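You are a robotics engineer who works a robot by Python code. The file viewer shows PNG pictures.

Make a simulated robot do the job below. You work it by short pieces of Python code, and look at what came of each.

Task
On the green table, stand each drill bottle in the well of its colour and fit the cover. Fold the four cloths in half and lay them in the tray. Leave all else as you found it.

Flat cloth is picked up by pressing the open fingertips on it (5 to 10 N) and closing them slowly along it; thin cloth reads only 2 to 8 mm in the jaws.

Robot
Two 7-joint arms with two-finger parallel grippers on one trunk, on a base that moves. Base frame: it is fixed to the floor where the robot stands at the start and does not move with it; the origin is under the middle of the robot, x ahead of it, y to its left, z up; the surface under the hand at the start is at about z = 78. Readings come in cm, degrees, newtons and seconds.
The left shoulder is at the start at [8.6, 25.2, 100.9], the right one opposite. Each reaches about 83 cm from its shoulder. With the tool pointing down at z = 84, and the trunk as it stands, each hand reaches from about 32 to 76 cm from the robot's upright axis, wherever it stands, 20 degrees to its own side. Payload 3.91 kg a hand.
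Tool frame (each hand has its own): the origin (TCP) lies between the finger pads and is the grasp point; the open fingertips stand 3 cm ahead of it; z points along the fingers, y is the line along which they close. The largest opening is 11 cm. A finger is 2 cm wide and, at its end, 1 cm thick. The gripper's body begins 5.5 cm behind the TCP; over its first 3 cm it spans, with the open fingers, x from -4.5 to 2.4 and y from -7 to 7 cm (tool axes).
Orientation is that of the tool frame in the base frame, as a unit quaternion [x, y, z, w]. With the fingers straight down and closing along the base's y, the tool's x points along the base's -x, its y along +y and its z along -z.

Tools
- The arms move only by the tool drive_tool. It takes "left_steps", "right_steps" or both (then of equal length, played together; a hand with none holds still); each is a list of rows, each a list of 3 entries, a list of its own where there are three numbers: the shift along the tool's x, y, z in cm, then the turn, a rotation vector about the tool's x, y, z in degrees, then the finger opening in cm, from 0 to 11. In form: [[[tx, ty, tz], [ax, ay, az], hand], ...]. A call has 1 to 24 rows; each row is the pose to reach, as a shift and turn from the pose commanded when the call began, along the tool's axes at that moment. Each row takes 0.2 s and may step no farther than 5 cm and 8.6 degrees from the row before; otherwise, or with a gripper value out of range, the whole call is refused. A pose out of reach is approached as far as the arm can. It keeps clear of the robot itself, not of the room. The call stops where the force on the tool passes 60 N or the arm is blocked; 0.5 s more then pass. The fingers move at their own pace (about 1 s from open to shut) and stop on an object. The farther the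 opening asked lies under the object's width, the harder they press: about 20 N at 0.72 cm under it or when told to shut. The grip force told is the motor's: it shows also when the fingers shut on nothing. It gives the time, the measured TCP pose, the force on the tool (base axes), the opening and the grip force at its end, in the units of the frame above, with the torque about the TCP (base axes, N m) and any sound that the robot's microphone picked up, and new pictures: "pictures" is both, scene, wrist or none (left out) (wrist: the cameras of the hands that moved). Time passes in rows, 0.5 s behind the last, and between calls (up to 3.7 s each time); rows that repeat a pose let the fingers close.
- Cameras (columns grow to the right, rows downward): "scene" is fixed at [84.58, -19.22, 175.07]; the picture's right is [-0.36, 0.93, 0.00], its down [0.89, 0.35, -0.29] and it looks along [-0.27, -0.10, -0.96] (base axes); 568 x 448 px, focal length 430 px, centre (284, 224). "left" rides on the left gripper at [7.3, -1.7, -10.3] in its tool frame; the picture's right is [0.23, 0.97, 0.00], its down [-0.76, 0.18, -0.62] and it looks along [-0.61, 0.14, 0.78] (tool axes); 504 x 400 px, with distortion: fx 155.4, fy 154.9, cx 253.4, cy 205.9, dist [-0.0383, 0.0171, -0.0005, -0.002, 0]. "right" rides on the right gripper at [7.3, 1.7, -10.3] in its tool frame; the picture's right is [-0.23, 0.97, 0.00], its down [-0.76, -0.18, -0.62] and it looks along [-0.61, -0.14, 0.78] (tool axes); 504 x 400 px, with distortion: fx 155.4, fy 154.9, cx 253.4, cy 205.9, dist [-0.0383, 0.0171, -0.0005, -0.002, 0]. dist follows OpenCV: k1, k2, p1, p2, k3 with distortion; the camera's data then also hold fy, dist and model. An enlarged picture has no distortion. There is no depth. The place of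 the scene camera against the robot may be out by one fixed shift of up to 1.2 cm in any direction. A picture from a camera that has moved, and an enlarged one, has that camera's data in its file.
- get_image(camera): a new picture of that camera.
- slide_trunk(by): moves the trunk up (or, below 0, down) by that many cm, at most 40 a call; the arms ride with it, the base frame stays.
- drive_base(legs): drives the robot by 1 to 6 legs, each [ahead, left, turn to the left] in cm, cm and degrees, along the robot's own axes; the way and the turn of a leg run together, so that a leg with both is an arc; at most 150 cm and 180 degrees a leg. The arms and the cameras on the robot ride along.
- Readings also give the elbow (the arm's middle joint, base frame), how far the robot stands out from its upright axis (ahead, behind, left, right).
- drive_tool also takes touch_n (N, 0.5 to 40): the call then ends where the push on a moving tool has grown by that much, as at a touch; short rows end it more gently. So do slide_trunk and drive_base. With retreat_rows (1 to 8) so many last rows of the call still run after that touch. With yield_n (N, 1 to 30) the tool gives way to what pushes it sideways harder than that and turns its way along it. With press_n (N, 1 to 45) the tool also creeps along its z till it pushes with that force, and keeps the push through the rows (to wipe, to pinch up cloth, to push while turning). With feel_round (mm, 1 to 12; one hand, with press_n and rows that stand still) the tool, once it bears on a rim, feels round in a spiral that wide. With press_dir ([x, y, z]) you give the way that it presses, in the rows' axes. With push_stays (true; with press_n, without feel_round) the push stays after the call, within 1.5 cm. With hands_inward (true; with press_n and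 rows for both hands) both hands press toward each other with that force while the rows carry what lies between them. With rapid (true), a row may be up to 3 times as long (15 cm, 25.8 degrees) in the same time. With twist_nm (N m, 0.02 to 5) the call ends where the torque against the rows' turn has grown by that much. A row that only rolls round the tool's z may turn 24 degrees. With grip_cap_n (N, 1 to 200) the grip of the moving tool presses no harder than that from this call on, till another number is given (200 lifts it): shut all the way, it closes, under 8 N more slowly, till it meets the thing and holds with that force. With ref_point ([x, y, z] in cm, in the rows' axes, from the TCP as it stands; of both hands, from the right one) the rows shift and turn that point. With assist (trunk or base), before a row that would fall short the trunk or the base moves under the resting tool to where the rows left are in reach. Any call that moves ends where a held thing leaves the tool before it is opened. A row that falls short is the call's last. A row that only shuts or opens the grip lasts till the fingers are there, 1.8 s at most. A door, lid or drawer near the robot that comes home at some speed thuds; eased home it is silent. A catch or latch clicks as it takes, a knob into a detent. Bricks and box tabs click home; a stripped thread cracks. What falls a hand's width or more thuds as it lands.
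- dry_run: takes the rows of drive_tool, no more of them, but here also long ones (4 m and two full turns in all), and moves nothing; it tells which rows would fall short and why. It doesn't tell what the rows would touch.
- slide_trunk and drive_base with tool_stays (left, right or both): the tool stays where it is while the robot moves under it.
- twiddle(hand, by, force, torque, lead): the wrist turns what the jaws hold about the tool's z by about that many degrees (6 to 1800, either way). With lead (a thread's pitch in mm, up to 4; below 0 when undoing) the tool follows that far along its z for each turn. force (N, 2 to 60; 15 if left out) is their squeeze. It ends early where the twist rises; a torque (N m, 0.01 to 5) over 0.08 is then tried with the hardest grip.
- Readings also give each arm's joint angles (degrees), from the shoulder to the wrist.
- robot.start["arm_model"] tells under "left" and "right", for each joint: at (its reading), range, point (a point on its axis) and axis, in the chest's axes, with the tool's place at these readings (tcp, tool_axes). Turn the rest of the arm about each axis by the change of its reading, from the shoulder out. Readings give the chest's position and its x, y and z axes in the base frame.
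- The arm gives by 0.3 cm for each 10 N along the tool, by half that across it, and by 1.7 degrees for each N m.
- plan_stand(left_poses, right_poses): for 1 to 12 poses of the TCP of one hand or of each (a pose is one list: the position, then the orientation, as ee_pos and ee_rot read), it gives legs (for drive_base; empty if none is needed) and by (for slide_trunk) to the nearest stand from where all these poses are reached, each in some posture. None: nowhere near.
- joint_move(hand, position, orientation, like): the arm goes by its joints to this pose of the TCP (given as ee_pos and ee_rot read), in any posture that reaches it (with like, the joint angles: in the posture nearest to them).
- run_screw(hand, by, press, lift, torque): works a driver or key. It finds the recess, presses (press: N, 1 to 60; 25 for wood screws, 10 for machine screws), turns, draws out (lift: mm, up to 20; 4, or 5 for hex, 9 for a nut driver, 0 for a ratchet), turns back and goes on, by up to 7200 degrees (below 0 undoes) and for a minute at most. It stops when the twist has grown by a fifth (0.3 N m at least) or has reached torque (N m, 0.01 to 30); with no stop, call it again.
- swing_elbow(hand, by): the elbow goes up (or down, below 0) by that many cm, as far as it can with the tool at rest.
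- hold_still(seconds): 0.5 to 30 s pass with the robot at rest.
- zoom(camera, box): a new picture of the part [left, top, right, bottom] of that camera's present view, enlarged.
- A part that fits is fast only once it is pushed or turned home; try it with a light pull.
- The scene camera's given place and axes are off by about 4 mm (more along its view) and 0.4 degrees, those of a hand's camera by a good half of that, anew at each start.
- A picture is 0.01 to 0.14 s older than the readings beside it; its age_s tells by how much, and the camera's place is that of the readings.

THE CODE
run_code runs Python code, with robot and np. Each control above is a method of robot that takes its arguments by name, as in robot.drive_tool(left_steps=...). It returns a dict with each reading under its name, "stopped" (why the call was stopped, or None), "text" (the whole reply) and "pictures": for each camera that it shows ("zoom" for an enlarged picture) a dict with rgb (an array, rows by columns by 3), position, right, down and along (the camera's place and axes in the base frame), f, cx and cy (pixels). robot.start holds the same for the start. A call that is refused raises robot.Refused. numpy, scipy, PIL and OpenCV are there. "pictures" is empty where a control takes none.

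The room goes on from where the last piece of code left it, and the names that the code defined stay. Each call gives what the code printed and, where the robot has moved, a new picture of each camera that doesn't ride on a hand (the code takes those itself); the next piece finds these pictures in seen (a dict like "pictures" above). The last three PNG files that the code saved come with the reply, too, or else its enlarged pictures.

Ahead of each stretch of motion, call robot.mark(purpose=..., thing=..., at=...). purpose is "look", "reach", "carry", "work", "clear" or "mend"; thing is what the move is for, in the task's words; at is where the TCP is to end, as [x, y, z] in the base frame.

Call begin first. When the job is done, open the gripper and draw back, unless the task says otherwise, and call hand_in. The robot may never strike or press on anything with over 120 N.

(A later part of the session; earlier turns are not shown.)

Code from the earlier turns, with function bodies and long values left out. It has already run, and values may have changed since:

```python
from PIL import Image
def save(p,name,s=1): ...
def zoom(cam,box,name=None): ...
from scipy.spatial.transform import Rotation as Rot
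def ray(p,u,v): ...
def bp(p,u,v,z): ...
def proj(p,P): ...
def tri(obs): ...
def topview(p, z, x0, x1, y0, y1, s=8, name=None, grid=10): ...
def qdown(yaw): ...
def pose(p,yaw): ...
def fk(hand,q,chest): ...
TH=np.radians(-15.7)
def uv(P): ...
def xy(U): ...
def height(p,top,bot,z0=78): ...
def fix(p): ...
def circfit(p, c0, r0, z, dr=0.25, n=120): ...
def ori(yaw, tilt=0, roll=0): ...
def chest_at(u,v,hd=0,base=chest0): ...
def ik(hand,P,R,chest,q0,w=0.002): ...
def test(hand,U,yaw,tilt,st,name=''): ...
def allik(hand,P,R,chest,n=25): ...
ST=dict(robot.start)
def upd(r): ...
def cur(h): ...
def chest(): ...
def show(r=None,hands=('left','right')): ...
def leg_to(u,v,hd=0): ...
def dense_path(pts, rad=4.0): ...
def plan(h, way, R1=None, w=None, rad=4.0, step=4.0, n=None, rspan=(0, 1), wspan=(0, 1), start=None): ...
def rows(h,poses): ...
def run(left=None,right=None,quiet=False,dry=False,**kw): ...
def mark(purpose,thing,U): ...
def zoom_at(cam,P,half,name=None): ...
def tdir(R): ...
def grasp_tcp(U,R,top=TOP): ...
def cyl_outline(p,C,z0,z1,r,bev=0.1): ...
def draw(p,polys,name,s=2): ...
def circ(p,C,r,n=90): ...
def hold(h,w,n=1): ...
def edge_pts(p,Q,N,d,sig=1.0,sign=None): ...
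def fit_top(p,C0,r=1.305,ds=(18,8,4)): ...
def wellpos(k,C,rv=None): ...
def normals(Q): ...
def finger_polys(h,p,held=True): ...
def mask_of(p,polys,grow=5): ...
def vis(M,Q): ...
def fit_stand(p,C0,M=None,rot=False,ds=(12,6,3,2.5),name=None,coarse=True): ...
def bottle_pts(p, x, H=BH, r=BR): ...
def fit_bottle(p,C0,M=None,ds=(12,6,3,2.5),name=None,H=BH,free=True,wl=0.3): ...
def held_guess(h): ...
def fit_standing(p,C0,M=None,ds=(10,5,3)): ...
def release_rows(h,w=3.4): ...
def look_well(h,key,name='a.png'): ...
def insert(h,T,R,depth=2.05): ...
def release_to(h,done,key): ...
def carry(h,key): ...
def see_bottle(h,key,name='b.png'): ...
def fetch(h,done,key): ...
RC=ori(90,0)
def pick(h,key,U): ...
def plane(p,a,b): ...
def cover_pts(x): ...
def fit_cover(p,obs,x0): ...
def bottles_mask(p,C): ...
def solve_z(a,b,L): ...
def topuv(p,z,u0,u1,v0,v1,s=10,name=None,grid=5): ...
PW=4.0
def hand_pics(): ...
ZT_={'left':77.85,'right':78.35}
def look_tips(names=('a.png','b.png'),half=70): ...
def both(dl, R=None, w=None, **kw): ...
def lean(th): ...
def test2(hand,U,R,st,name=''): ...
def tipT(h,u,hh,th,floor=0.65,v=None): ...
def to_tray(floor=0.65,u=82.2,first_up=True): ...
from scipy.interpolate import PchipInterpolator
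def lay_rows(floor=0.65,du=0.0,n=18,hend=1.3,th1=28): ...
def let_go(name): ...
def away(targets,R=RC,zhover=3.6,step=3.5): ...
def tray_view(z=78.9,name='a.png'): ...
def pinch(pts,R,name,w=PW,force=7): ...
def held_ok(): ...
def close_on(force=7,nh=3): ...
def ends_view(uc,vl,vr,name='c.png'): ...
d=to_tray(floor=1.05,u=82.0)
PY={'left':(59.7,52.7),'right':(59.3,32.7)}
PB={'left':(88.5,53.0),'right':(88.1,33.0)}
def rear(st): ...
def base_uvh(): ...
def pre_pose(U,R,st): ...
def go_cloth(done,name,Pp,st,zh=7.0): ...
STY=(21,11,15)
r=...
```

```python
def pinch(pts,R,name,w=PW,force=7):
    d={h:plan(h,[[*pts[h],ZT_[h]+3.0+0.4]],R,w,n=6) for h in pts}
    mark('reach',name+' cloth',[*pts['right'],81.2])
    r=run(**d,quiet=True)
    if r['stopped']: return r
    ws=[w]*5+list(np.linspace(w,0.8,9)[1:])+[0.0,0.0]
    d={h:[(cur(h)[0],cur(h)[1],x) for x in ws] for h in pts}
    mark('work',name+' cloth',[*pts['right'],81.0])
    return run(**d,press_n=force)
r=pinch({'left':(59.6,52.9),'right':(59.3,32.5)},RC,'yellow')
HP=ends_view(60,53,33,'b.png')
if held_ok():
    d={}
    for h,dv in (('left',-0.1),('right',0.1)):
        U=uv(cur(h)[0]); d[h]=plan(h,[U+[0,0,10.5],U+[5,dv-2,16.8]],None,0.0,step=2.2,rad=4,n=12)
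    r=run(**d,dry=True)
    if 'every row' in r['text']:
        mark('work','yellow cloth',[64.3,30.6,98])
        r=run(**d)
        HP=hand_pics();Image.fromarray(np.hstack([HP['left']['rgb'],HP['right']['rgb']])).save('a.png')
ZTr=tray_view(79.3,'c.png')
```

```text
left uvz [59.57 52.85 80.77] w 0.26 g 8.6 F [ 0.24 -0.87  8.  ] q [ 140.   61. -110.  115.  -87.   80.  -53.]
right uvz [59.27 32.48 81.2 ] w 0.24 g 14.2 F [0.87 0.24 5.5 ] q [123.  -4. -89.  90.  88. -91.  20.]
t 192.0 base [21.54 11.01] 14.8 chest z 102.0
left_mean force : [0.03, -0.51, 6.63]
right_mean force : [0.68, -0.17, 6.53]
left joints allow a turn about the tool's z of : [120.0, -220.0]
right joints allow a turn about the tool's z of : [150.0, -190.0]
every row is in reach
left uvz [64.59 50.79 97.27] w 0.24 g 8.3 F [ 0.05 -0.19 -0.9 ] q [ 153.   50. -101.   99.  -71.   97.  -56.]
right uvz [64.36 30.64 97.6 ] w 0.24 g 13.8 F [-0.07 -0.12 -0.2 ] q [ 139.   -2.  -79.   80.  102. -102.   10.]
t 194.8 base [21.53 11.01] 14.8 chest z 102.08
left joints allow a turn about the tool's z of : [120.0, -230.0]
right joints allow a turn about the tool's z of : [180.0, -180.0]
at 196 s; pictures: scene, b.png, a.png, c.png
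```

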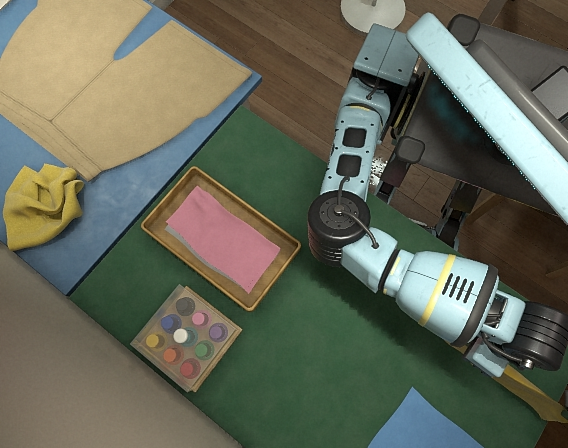

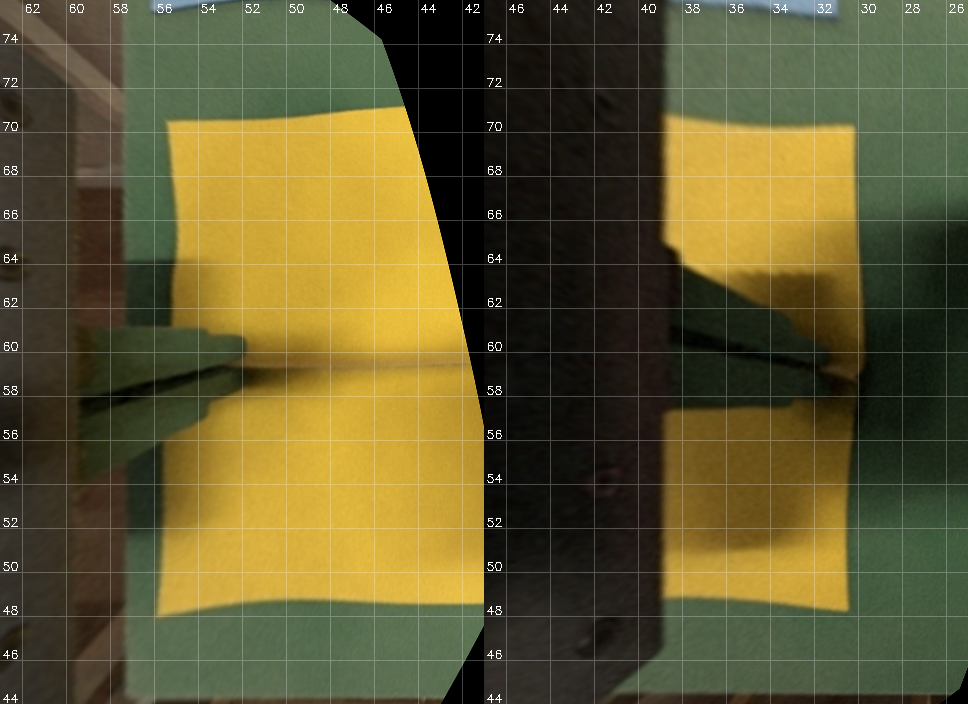

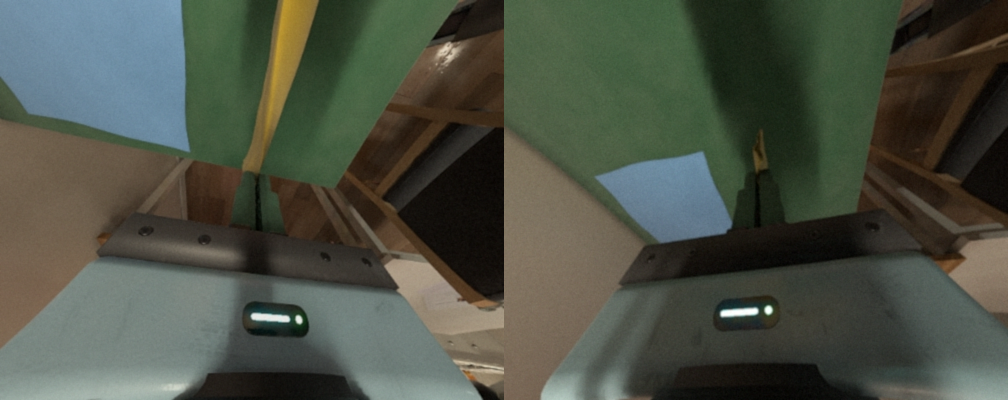

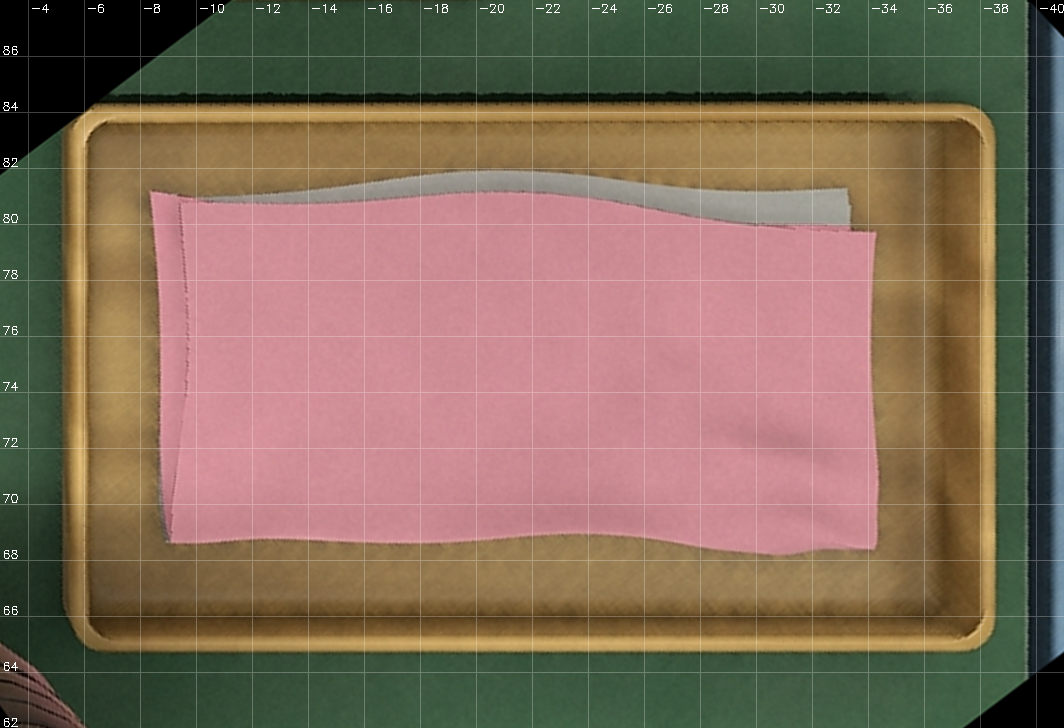

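```python
mark('carry','yellow cloth',tipT('right',70.2,1.3,28,1.45))
r=upd(robot.drive_base(legs=[leg_to(20,-7,0)]));show(r)
VT={'left':-11.4,'right':-31.6}
d=to_tray(floor=1.45,u=82.0,first_up=False)
print([round(float(np.linalg.norm((a[0]-b[0])[:2])),2) for a,b in zip(d['left'],d['right'])])
r=run(**d,dry=True)
if 'every row' in r['text'] and held_ok():
    r=run(**d)
    HP=hand_pics();Image.fromarray(np.hstack([HP['left']['rgb'],HP['right']['rgb']])).save('a.png')
    zoom_at('right',xy([73,-31,79.5]),55,'b.png')
```

```text
left uvz [71.78 20.23 97.22] w 0.24 g 8.2 F [-0.04 -0.22 -0.6 ] q [ 153.   50. -101.   99.  -71.   97.  -56.]
right uvz [66.45  0.75 97.63] w 0.24 g 13.8 F [ 0.05 -0.19 -0.2 ] q [ 139.   -1.  -79.   80.  102. -102.    9.]
t 198.3 base [19.37 -6.85] -0.1 chest z 102.08
[20.17, 20.14, 20.11, 20.08, 20.06, 20.04, 20.02, 20.02, 20.02, 20.04, 20.06, 20.08, 20.11, 20.14, 20.17, 20.2]
every row is in reach
left uvz [ 81.68 -11.37  97.92] w 0.24 g 8.6 F [ 0.55 -0.47 -0.4 ] q [ 146.   -6. -100.   47.  -71.   92.  -37.]
right uvz [ 81.73 -31.59  98.35] w 0.24 g 14.4 F [ 0.1   0.03 -0.1 ] q [ 138.   36.  -82.   77.   93. -103.  -48.]
t 202.4 base [19.36 -6.87] -0.1 chest z 102.13
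left joints allow a turn about the tool's z of : [130.0, -210.0]
right joints allow a turn about the tool's z of : [220.0, -120.0]
at 203 s; pictures: scene, a.png, b.png
```

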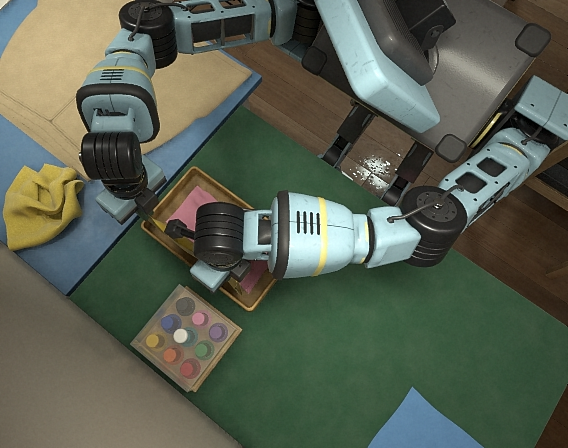

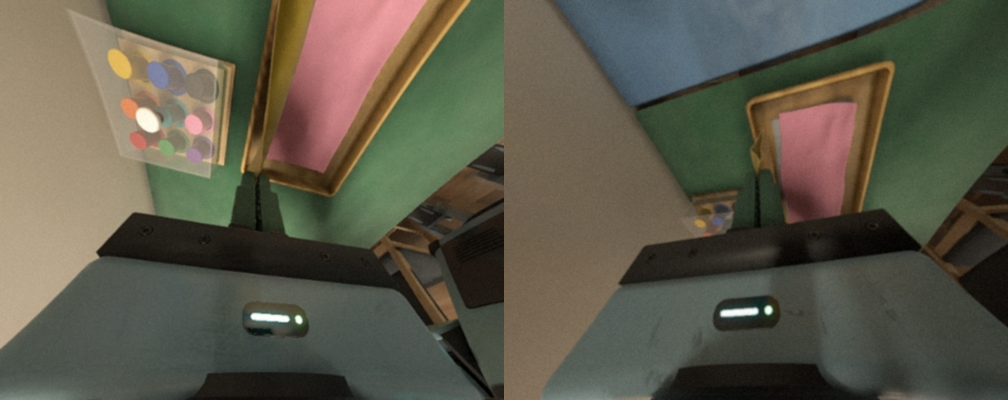

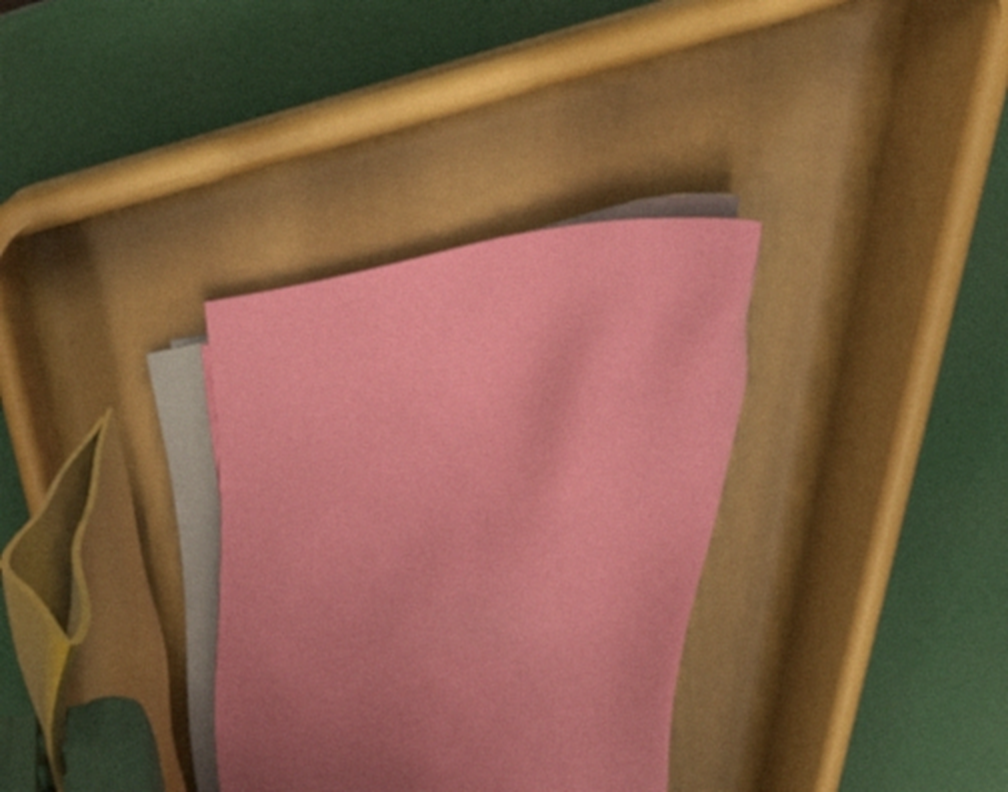

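```python
r=run(**lay_rows(floor=1.45,du=0.0,hend=1.5))
zoom_at('right',xy([73,-33,80]),60,'b.png')
zoom_at('left',xy([73,-14,80]),110,'a.png')
ZTr=tray_view(79.7,'c.png')
```

```text
left uvz [ 68.78 -11.4   83.41] w 0.24 g 8.1 F [ 0.72 -0.73 -0.8 ] q [ 149.    2. -113.  107. -102.   69.   17.]
right uvz [ 68.7  -31.61  84.03] w 0.23 g 14.1 F [-0.16  0.58  0.2 ] q [124.  60. -89. 132.  64. -82. -17.]
t 207.3 base [19.36 -6.88] -0.1 chest z 102.08
left joints allow a turn about the tool's z of : [190.0, -160.0]
right joints allow a turn about the tool's z of : [210.0, -160.0]
at 207 s; pictures: scene, b.png, a.png, c.png
```

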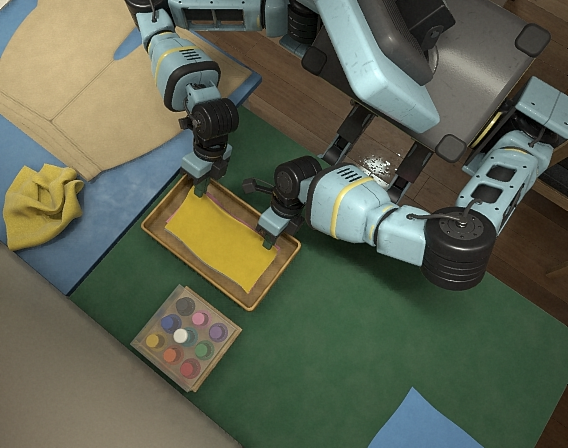

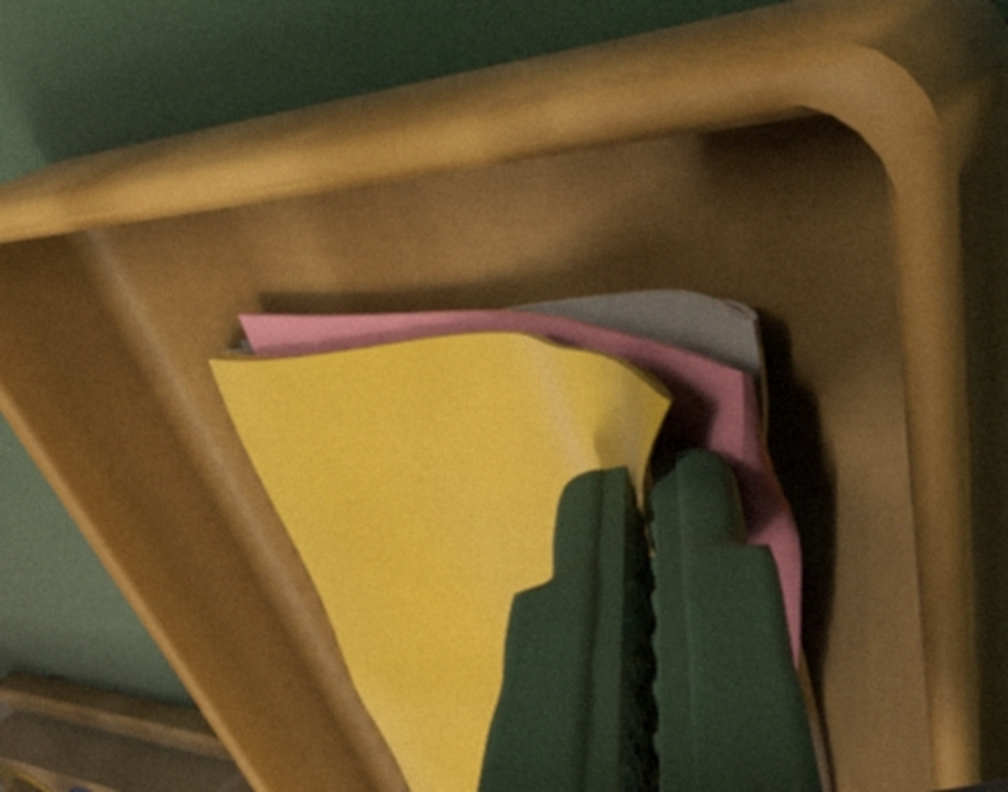

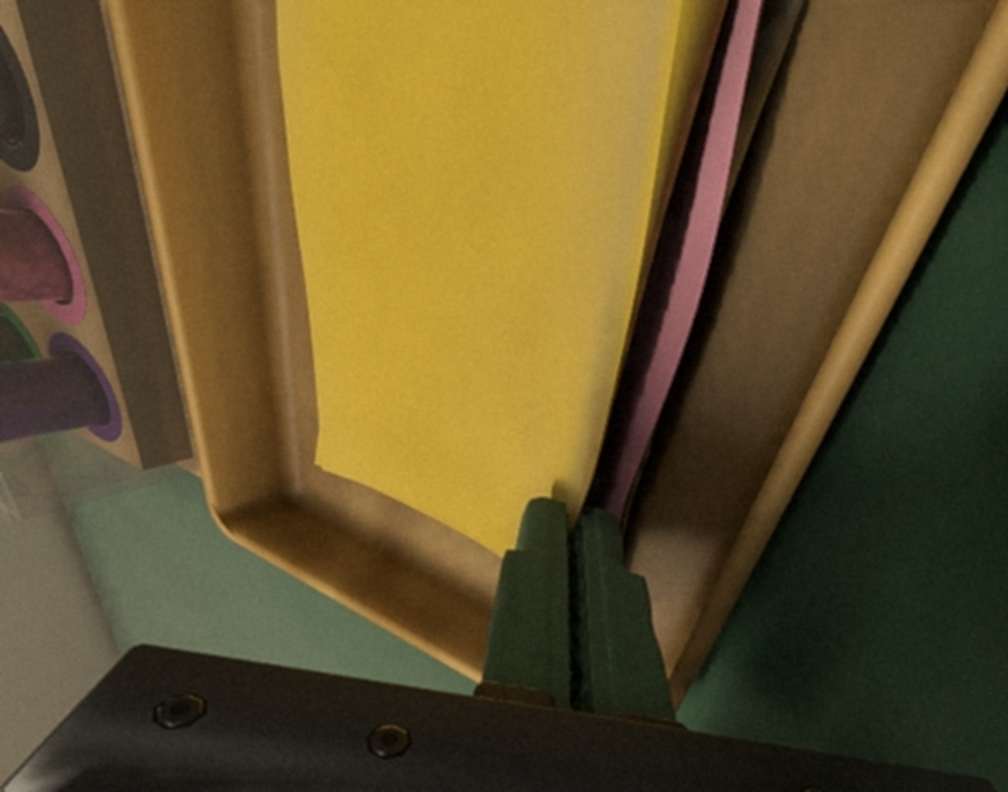

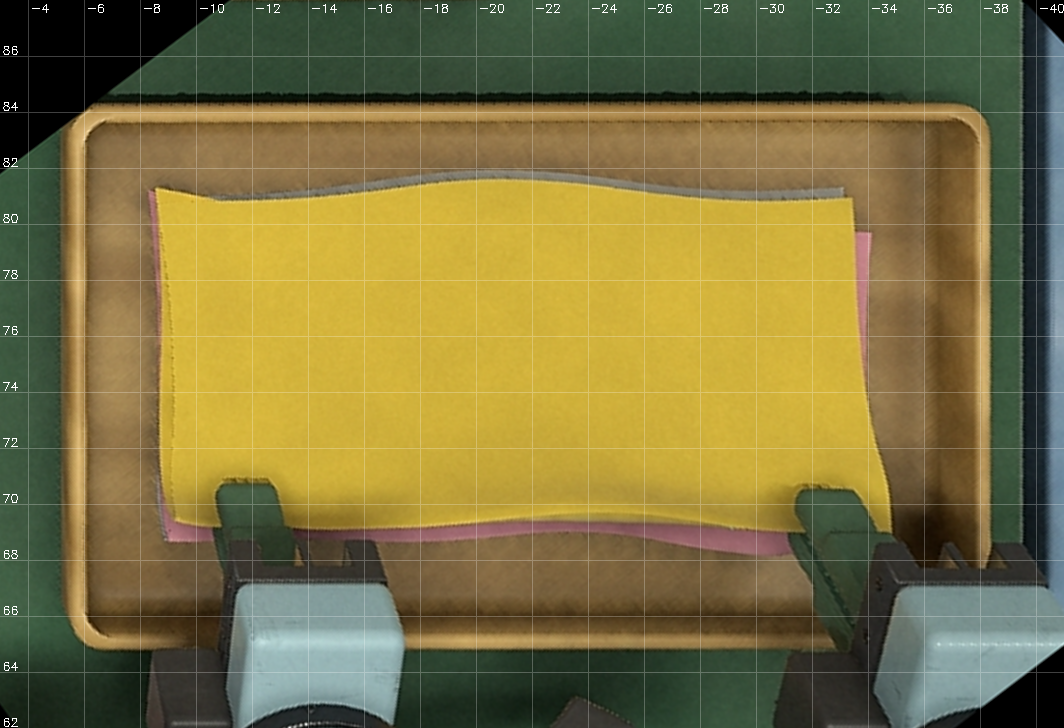

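```python
STB=(31,14,15)
if go_cloth('yellow','blue',PB,STB,zh=7.5):
    r=upd(robot.drive_base(legs=[leg_to(*STB)]));show(r)
    ZTr=tray_view(79.7,'a.png')
    HP=ends_view(88,53,33)
```

```text
every row is in reach
left uvz [84.97 15.88 88.22] w 3.94 g 0.1 F [-0.26 -0.91 -0.6 ] q [ 141.   28. -108.   66.  -74.   86.  -70.]
right uvz [79.44 -3.44 88.88] w 3.94 g 0.0 F [ 0.08 -0.29 -0.3 ] q [130.  -2. -86.  58.  92. -96. -15.]
t 211.2 base [19.35 -6.88] -0.1 chest z 102.14
left joints allow a turn about the tool's z of : [100.0, -250.0]
right joints allow a turn about the tool's z of : [190.0, -150.0]
left uvz [88.58 53.17 88.16] w 3.94 g 0.1 F [ 0.23  0.27 -0.5 ] q [ 141.   29. -107.   66.  -74.   86.  -70.]
right uvz [88.26 33.1  88.86] w 3.94 g 0.0 F [0.29 0.08 0.  ] q [130.  -2. -86.  58.  92. -96. -15.]
t 213.4 base [31.82 13.99] 14.8 chest z 102.13
at 213 s; pictures: scene, b1.png, b2.png, c.png
```

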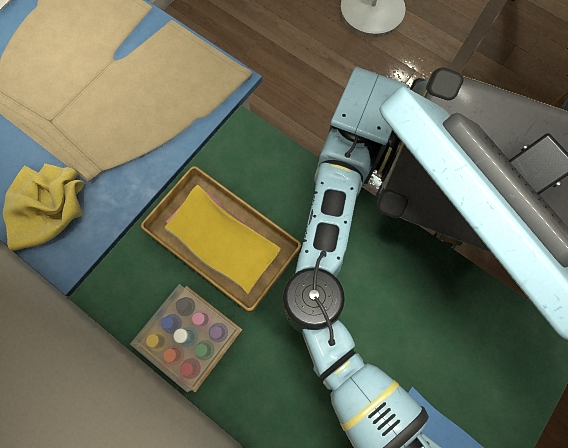

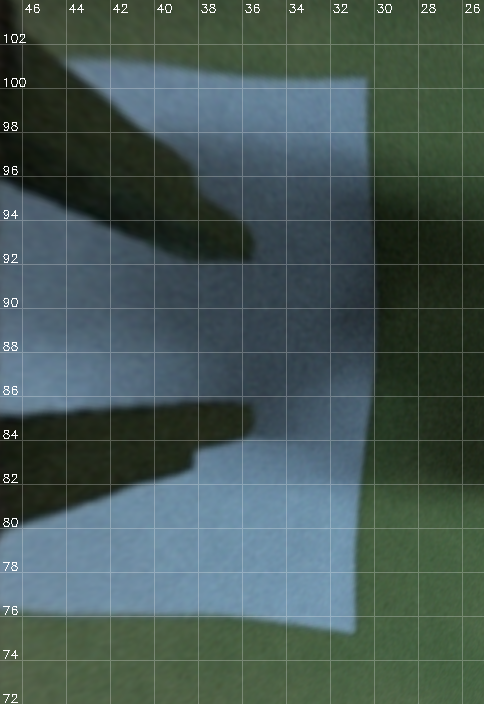

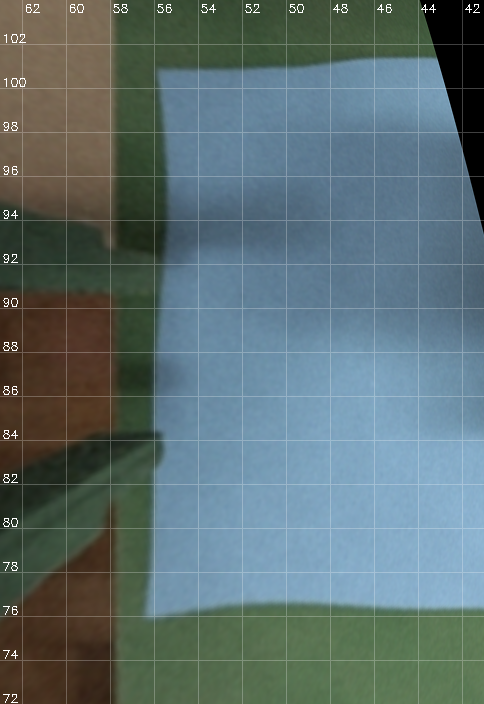

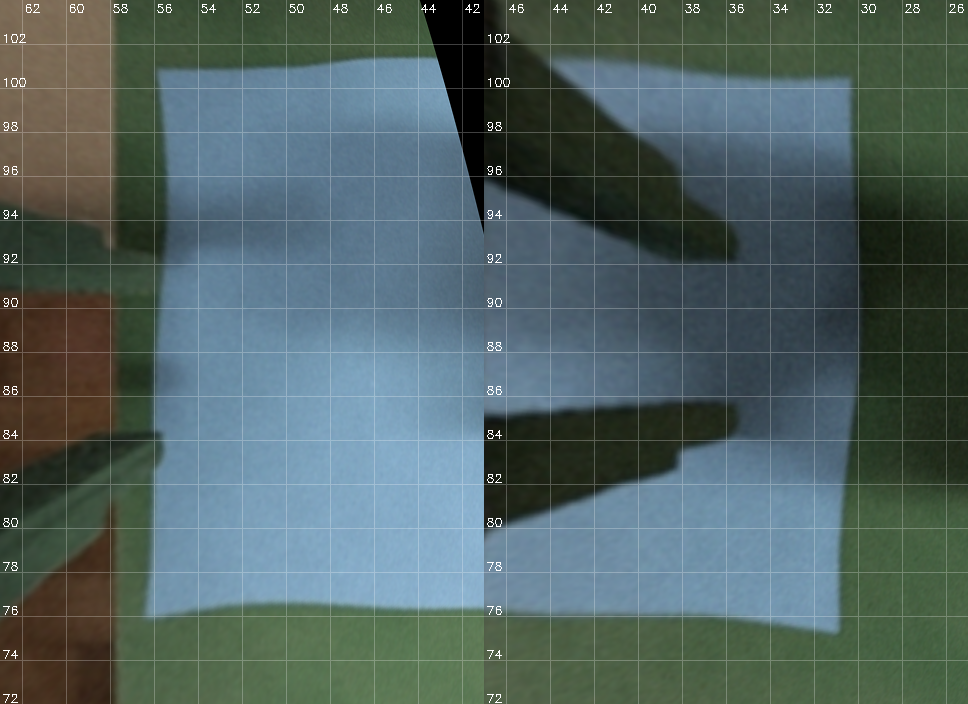

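```python
r=pinch({'left':(88.65,53.2),'right':(88.15,32.8)},RC,'blue')
HP=ends_view(88,53,33,'b.png')
if held_ok():
    d={}
    for h,dv in (('left',-0.1),('right',0.1)):
        U=uv(cur(h)[0]); d[h]=plan(h,[U+[0,0,10.5],U+[-4,dv-2,17.2]],None,0.0,step=2.2,rad=4,n=12)
    r=run(**d,dry=True)
    if 'every row' in r['text']:
        mark('work','blue cloth',[84.1,30.9,98.4])
        r=run(**d)
        HP=hand_pics();Image.fromarray(np.hstack([HP['left']['rgb'],HP['right']['rgb']])).save('a.png')
ZTr=tray_view(79.7,'c.png')
```

```text
left uvz [88.6  53.06 80.63] w 0.29 g 8.0 F [-2.75 -0.57  7.3 ] q [ 133.   29. -108.   67.  -78.   80.  -69.]
right uvz [88.14 32.8  81.35] w 0.24 g 14.3 F [ 1.15 -0.4   6.3 ] q [123.  -1. -88.  59.  87. -91. -14.]
t 225.1 base [31.85 13.77] 15.0 chest z 102.14
left_mean force : [-1.0, 0.26, 6.57]
right_mean force : [0.77, -0.39, 6.56]
left joints allow a turn about the tool's z of : [100.0, -250.0]
right joints allow a turn about the tool's z of : [190.0, -150.0]
every row is in reach
left uvz [84.69 51.01 97.41] w 0.26 g 7.9 F [ 0.46 -0.91 -1.1 ] q [ 150.   32. -104.   75.  -70.   95.  -64.]
right uvz [84.16 30.8  98.09] w 0.24 g 14.4 F [ 0.25  0.59 -0.3 ] q [ 138.    2.  -80.   67.   99. -104.   -7.]
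t 228.1 base [31.85 13.77] 15.0 chest z 102.12
left joints allow a turn about the tool's z of : [110.0, -250.0]
right joints allow a turn about the tool's z of : [180.0, -160.0]
at 229 s; pictures: scene, b.png, a.png, c.png
```

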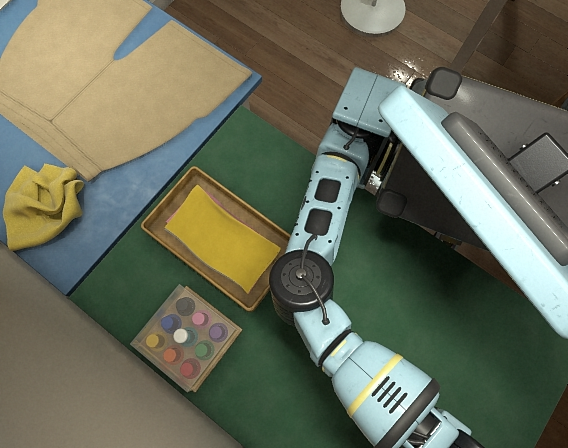

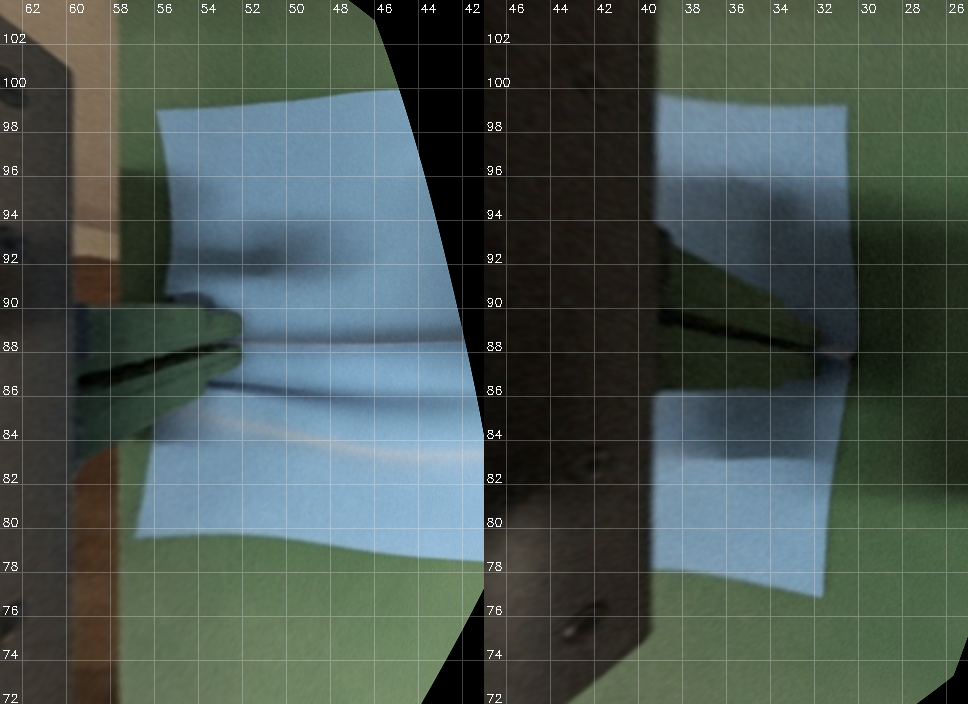

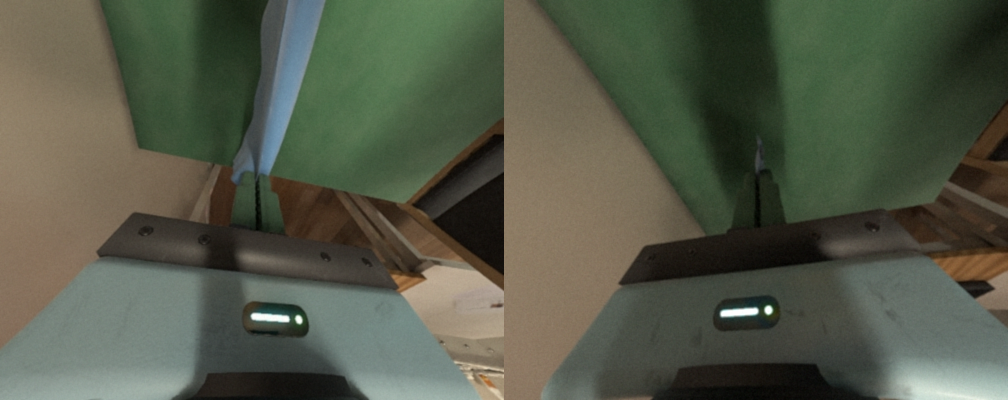

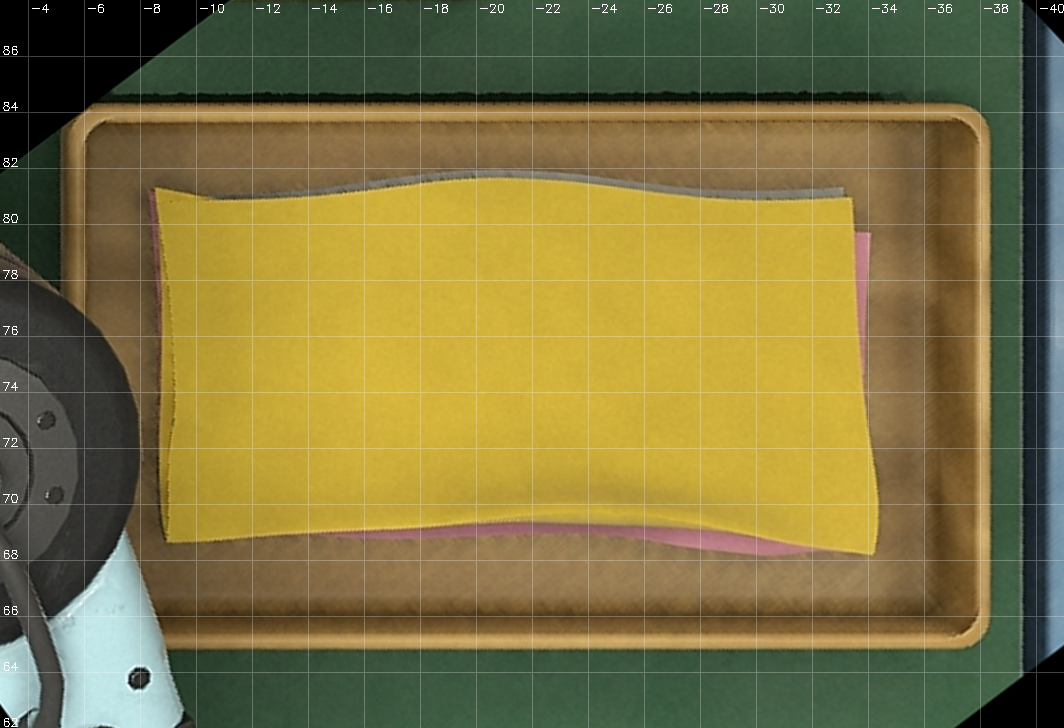

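```python
P,R=cur('left'); ZB1=zoom_at('left',P+R.apply([0,0,4]),45,'a.png')
ZB2=zoom('left',[150,0,370,190]);save(ZB2,'b.png',2)
P,R=cur('right'); ZB3=zoom_at('right',P+R.apply([0,0,5]),45,'c.png')
```

```text
at 230 s; pictures: a.png, b.png, c.png
```

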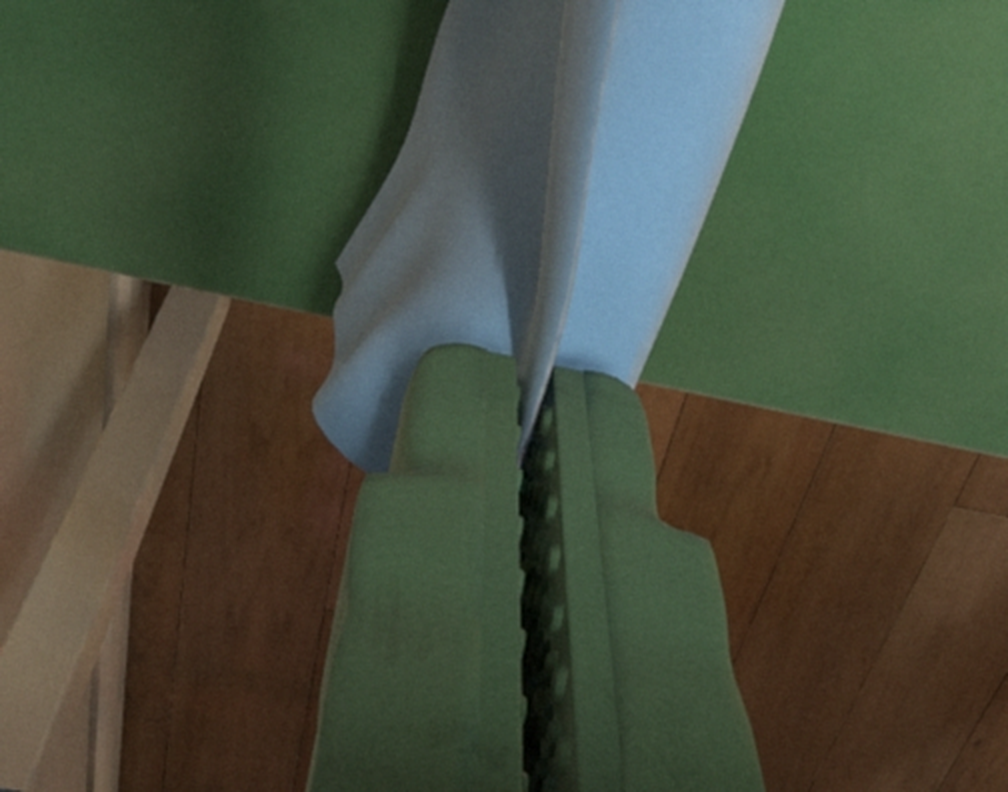

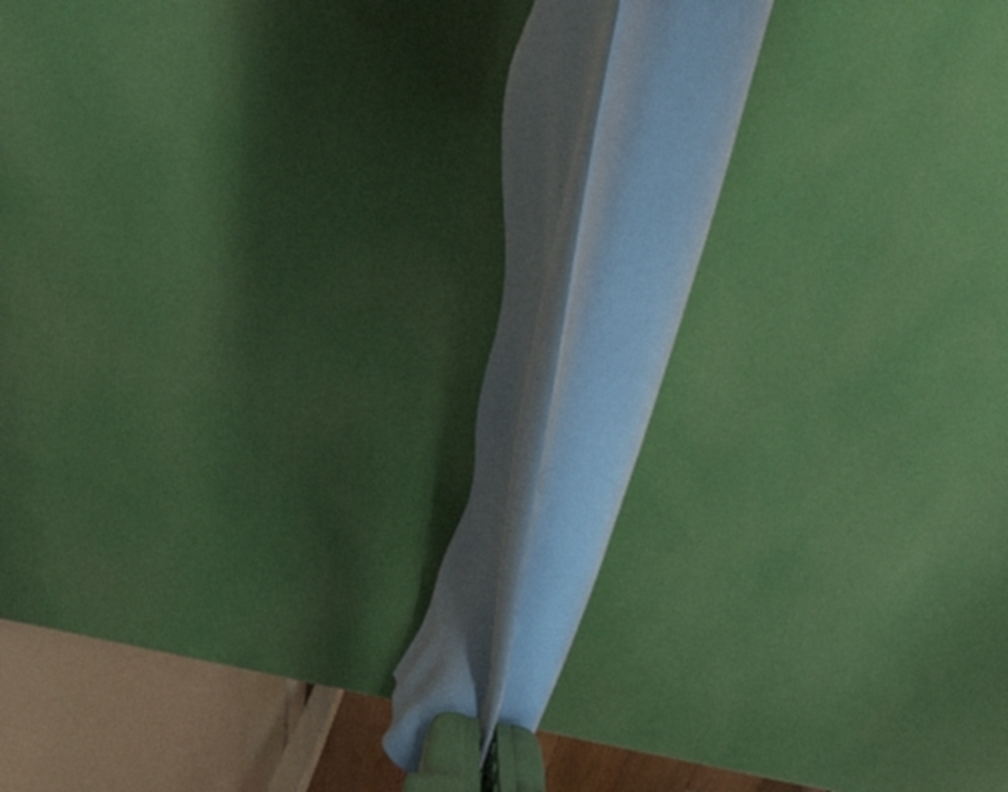

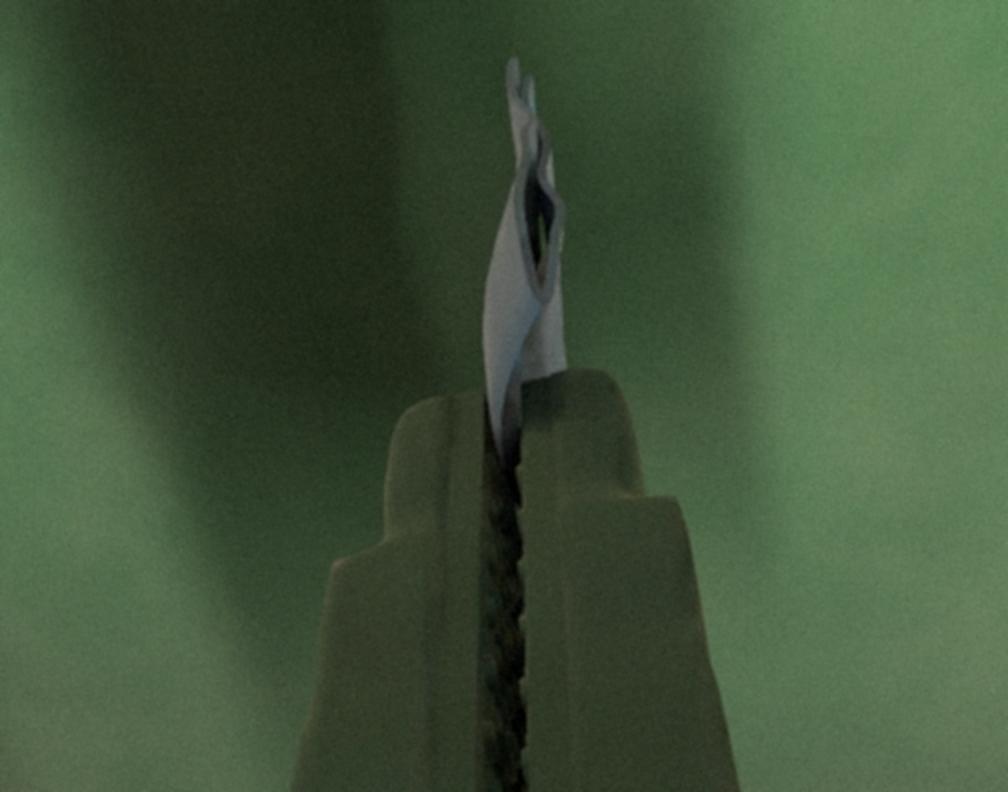

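```python
mark('carry','blue cloth',tipT('right',70.2,1.5,28,1.85))
r=upd(robot.drive_base(legs=[leg_to(20,-7,0)]));show(r)
zoom_at('scene',cur('left')[0]+xy([0,-5,-8]),60,'c.png')
d=to_tray(floor=1.85,u=82.0,first_up=False)
r=run(**d,dry=True)
if 'every row' in r['text'] and held_ok():
    r=run(**d)
    ZB2=zoom('left',[150,0,370,190]);save(ZB2,'a.png',2)
    zoom_at('scene',cur('left')[0]+xy([0,0,-9]),40,'b.png')
```

```text
left uvz [80.77 15.79 97.3 ] w 0.26 g 7.6 F [ 0.04 -1.24 -1.2 ] q [ 150.   32. -104.   75.  -70.   95.  -64.]
right uvz [75.17 -3.64 98.06] w 0.24 g 13.9 F [ 0.23  0.27 -0.2 ] q [ 138.    2.  -80.   67.   99. -104.   -7.]
t 232.0 base [20.16 -6.85] 0.3 chest z 102.13
every row is in reach
left uvz [ 81.59 -11.52  98.32] w 0.26 g 7.8 F [ 0.09 -2.16 -0.8 ] q [ 148.   -8. -101.   46.  -69.   92.  -38.]
right uvz [ 81.58 -31.72  98.81] w 0.24 g 14.0 F [0.02 1.77 0.  ] q [ 139.   37.  -83.   78.   94. -103.  -48.]
t 235.5 base [20.13 -6.9 ] 0.2 chest z 102.13
left joints allow a turn about the tool's z of : [130.0, -180.0]
right joints allow a turn about the tool's z of : [220.0, -120.0]
at 236 s; pictures: scene, c.png, a.png, b.png
```

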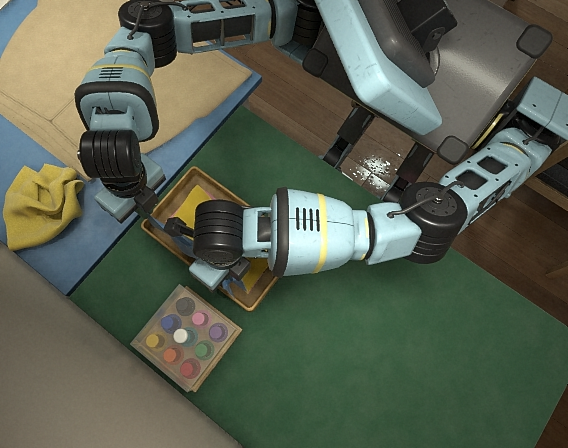

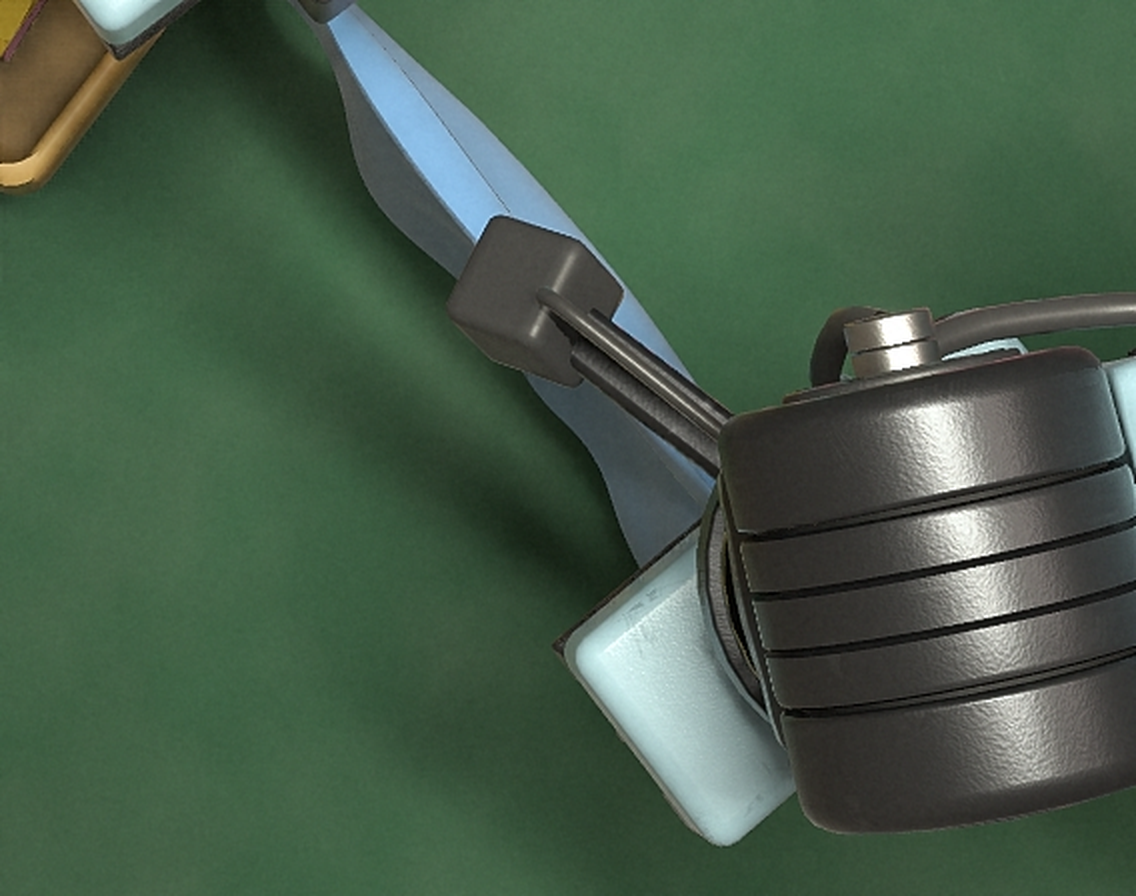

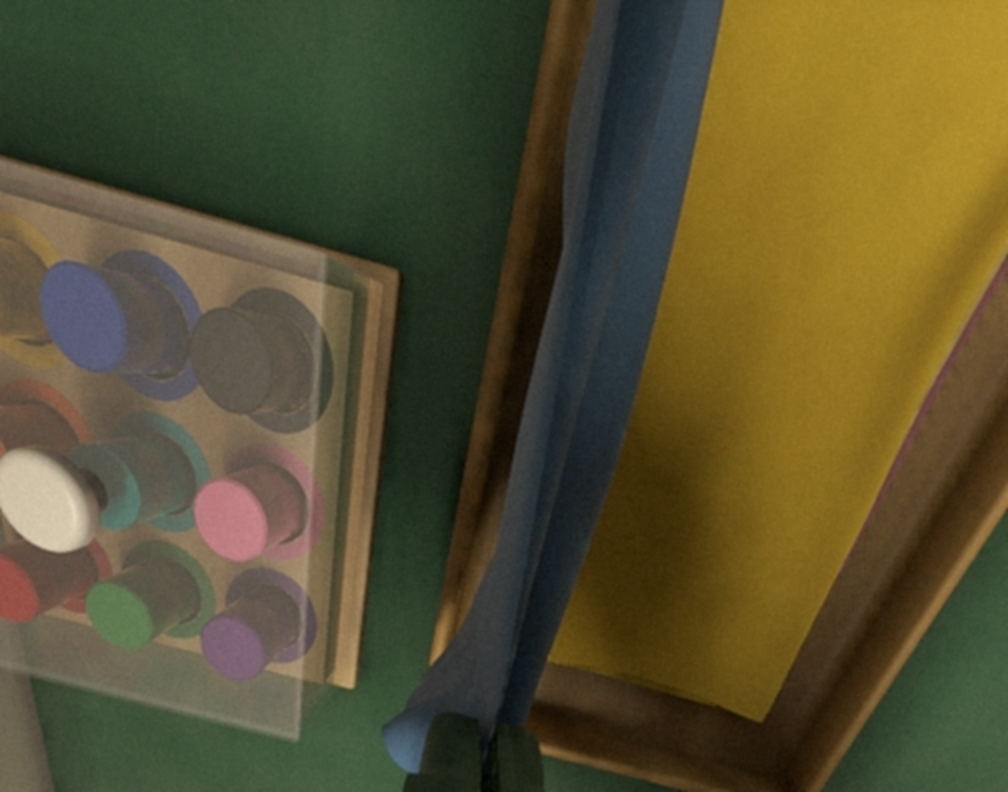

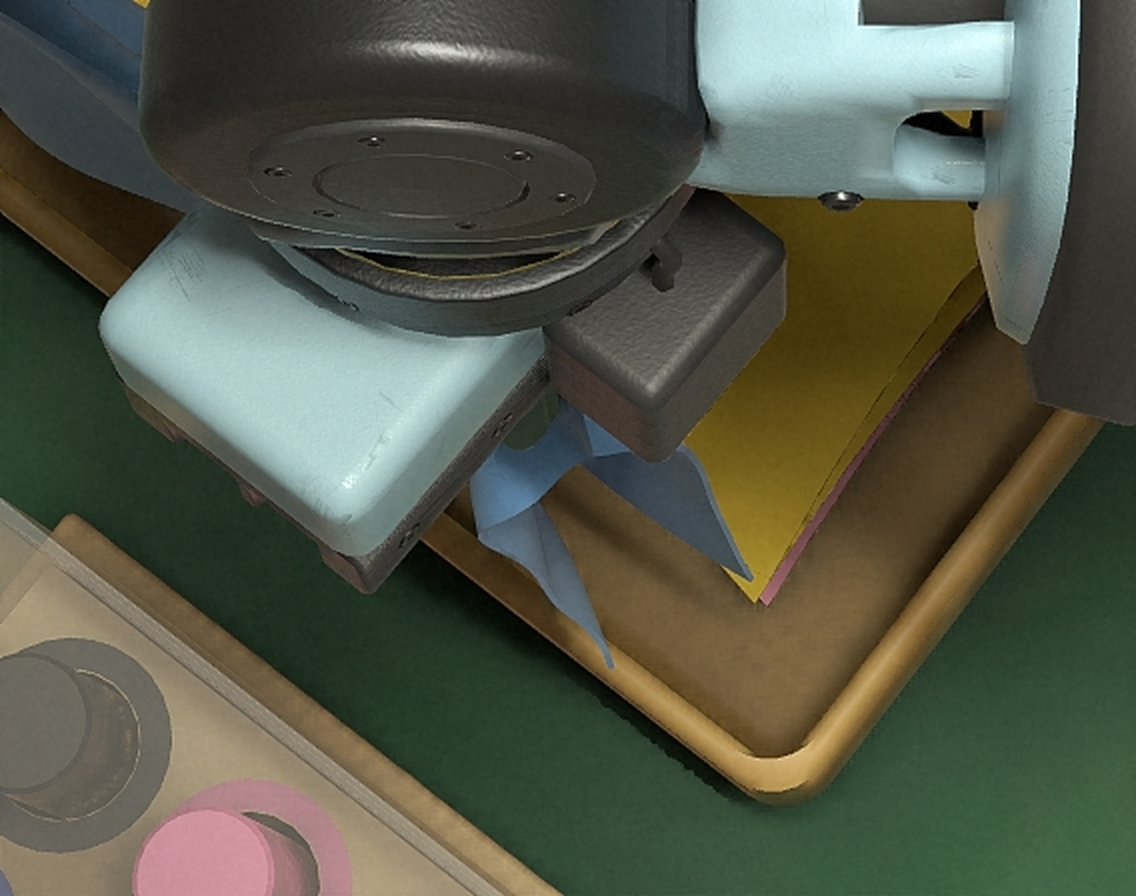

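```python
VT={'left':-11.65,'right':-31.5}
def lay_rows2(floor,n=19,th1=28):
    K=np.array([(82.0,15.6),(81.7,13.5),(81.4,11.9),(80.8,10.7),(79.5,9.6),(77.6,8.1),(75.6,6.4),(73.6,4.6),(71.5,2.8),(69.7,1.4)])
    s=np.r_[0,np.cumsum(np.linalg.norm(np.diff(K,axis=0),axis=1))]; f=PchipInterpolator(s/s[-1],K)
    t=np.arange(1,n+1)/n; e=0.6*t+0.4*(3*t*t-2*t**3); d={}
    for h in ('left','right'):
        d[h]=[]
        for x in e:
            u,hh=f(x); th=6+(th1-6)*np.clip((x-0.15)/0.8,0,1)
            d[h].append((xy(tipT(h,u,hh,th,floor)),lean(th),0.0))
    return d
d=lay_rows2(1.85)
r=run(**d,dry=True)
if 'every row' in r['text']:
    r=run(**d)
    zoom_at('left',xy([73,-14,80]),110,'a.png')
    zoom_at('scene',xy([74,-11,80]),40,'b.png')
    ZTr=tray_view(80.1,'c.png')
```

```text
every row is in reach
left uvz [ 68.31 -11.63  83.79] w 0.26 g 7.9 F [ 0.19 -0.67 -0.8 ] q [ 152.    0. -115.  107.  -99.   66.   19.]
right uvz [ 68.35 -31.46  84.25] w 0.24 g 14.3 F [-0.19  0.67  0.4 ] q [125.  62. -89. 134.  63. -82. -16.]
t 240.6 base [20.13 -6.9 ] 0.2 chest z 102.12
left joints allow a turn about the tool's z of : [190.0, -180.0]
right joints allow a turn about the tool's z of : [190.0, -160.0]
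at 241 s; pictures: scene, a.png, b.png, c.png
```

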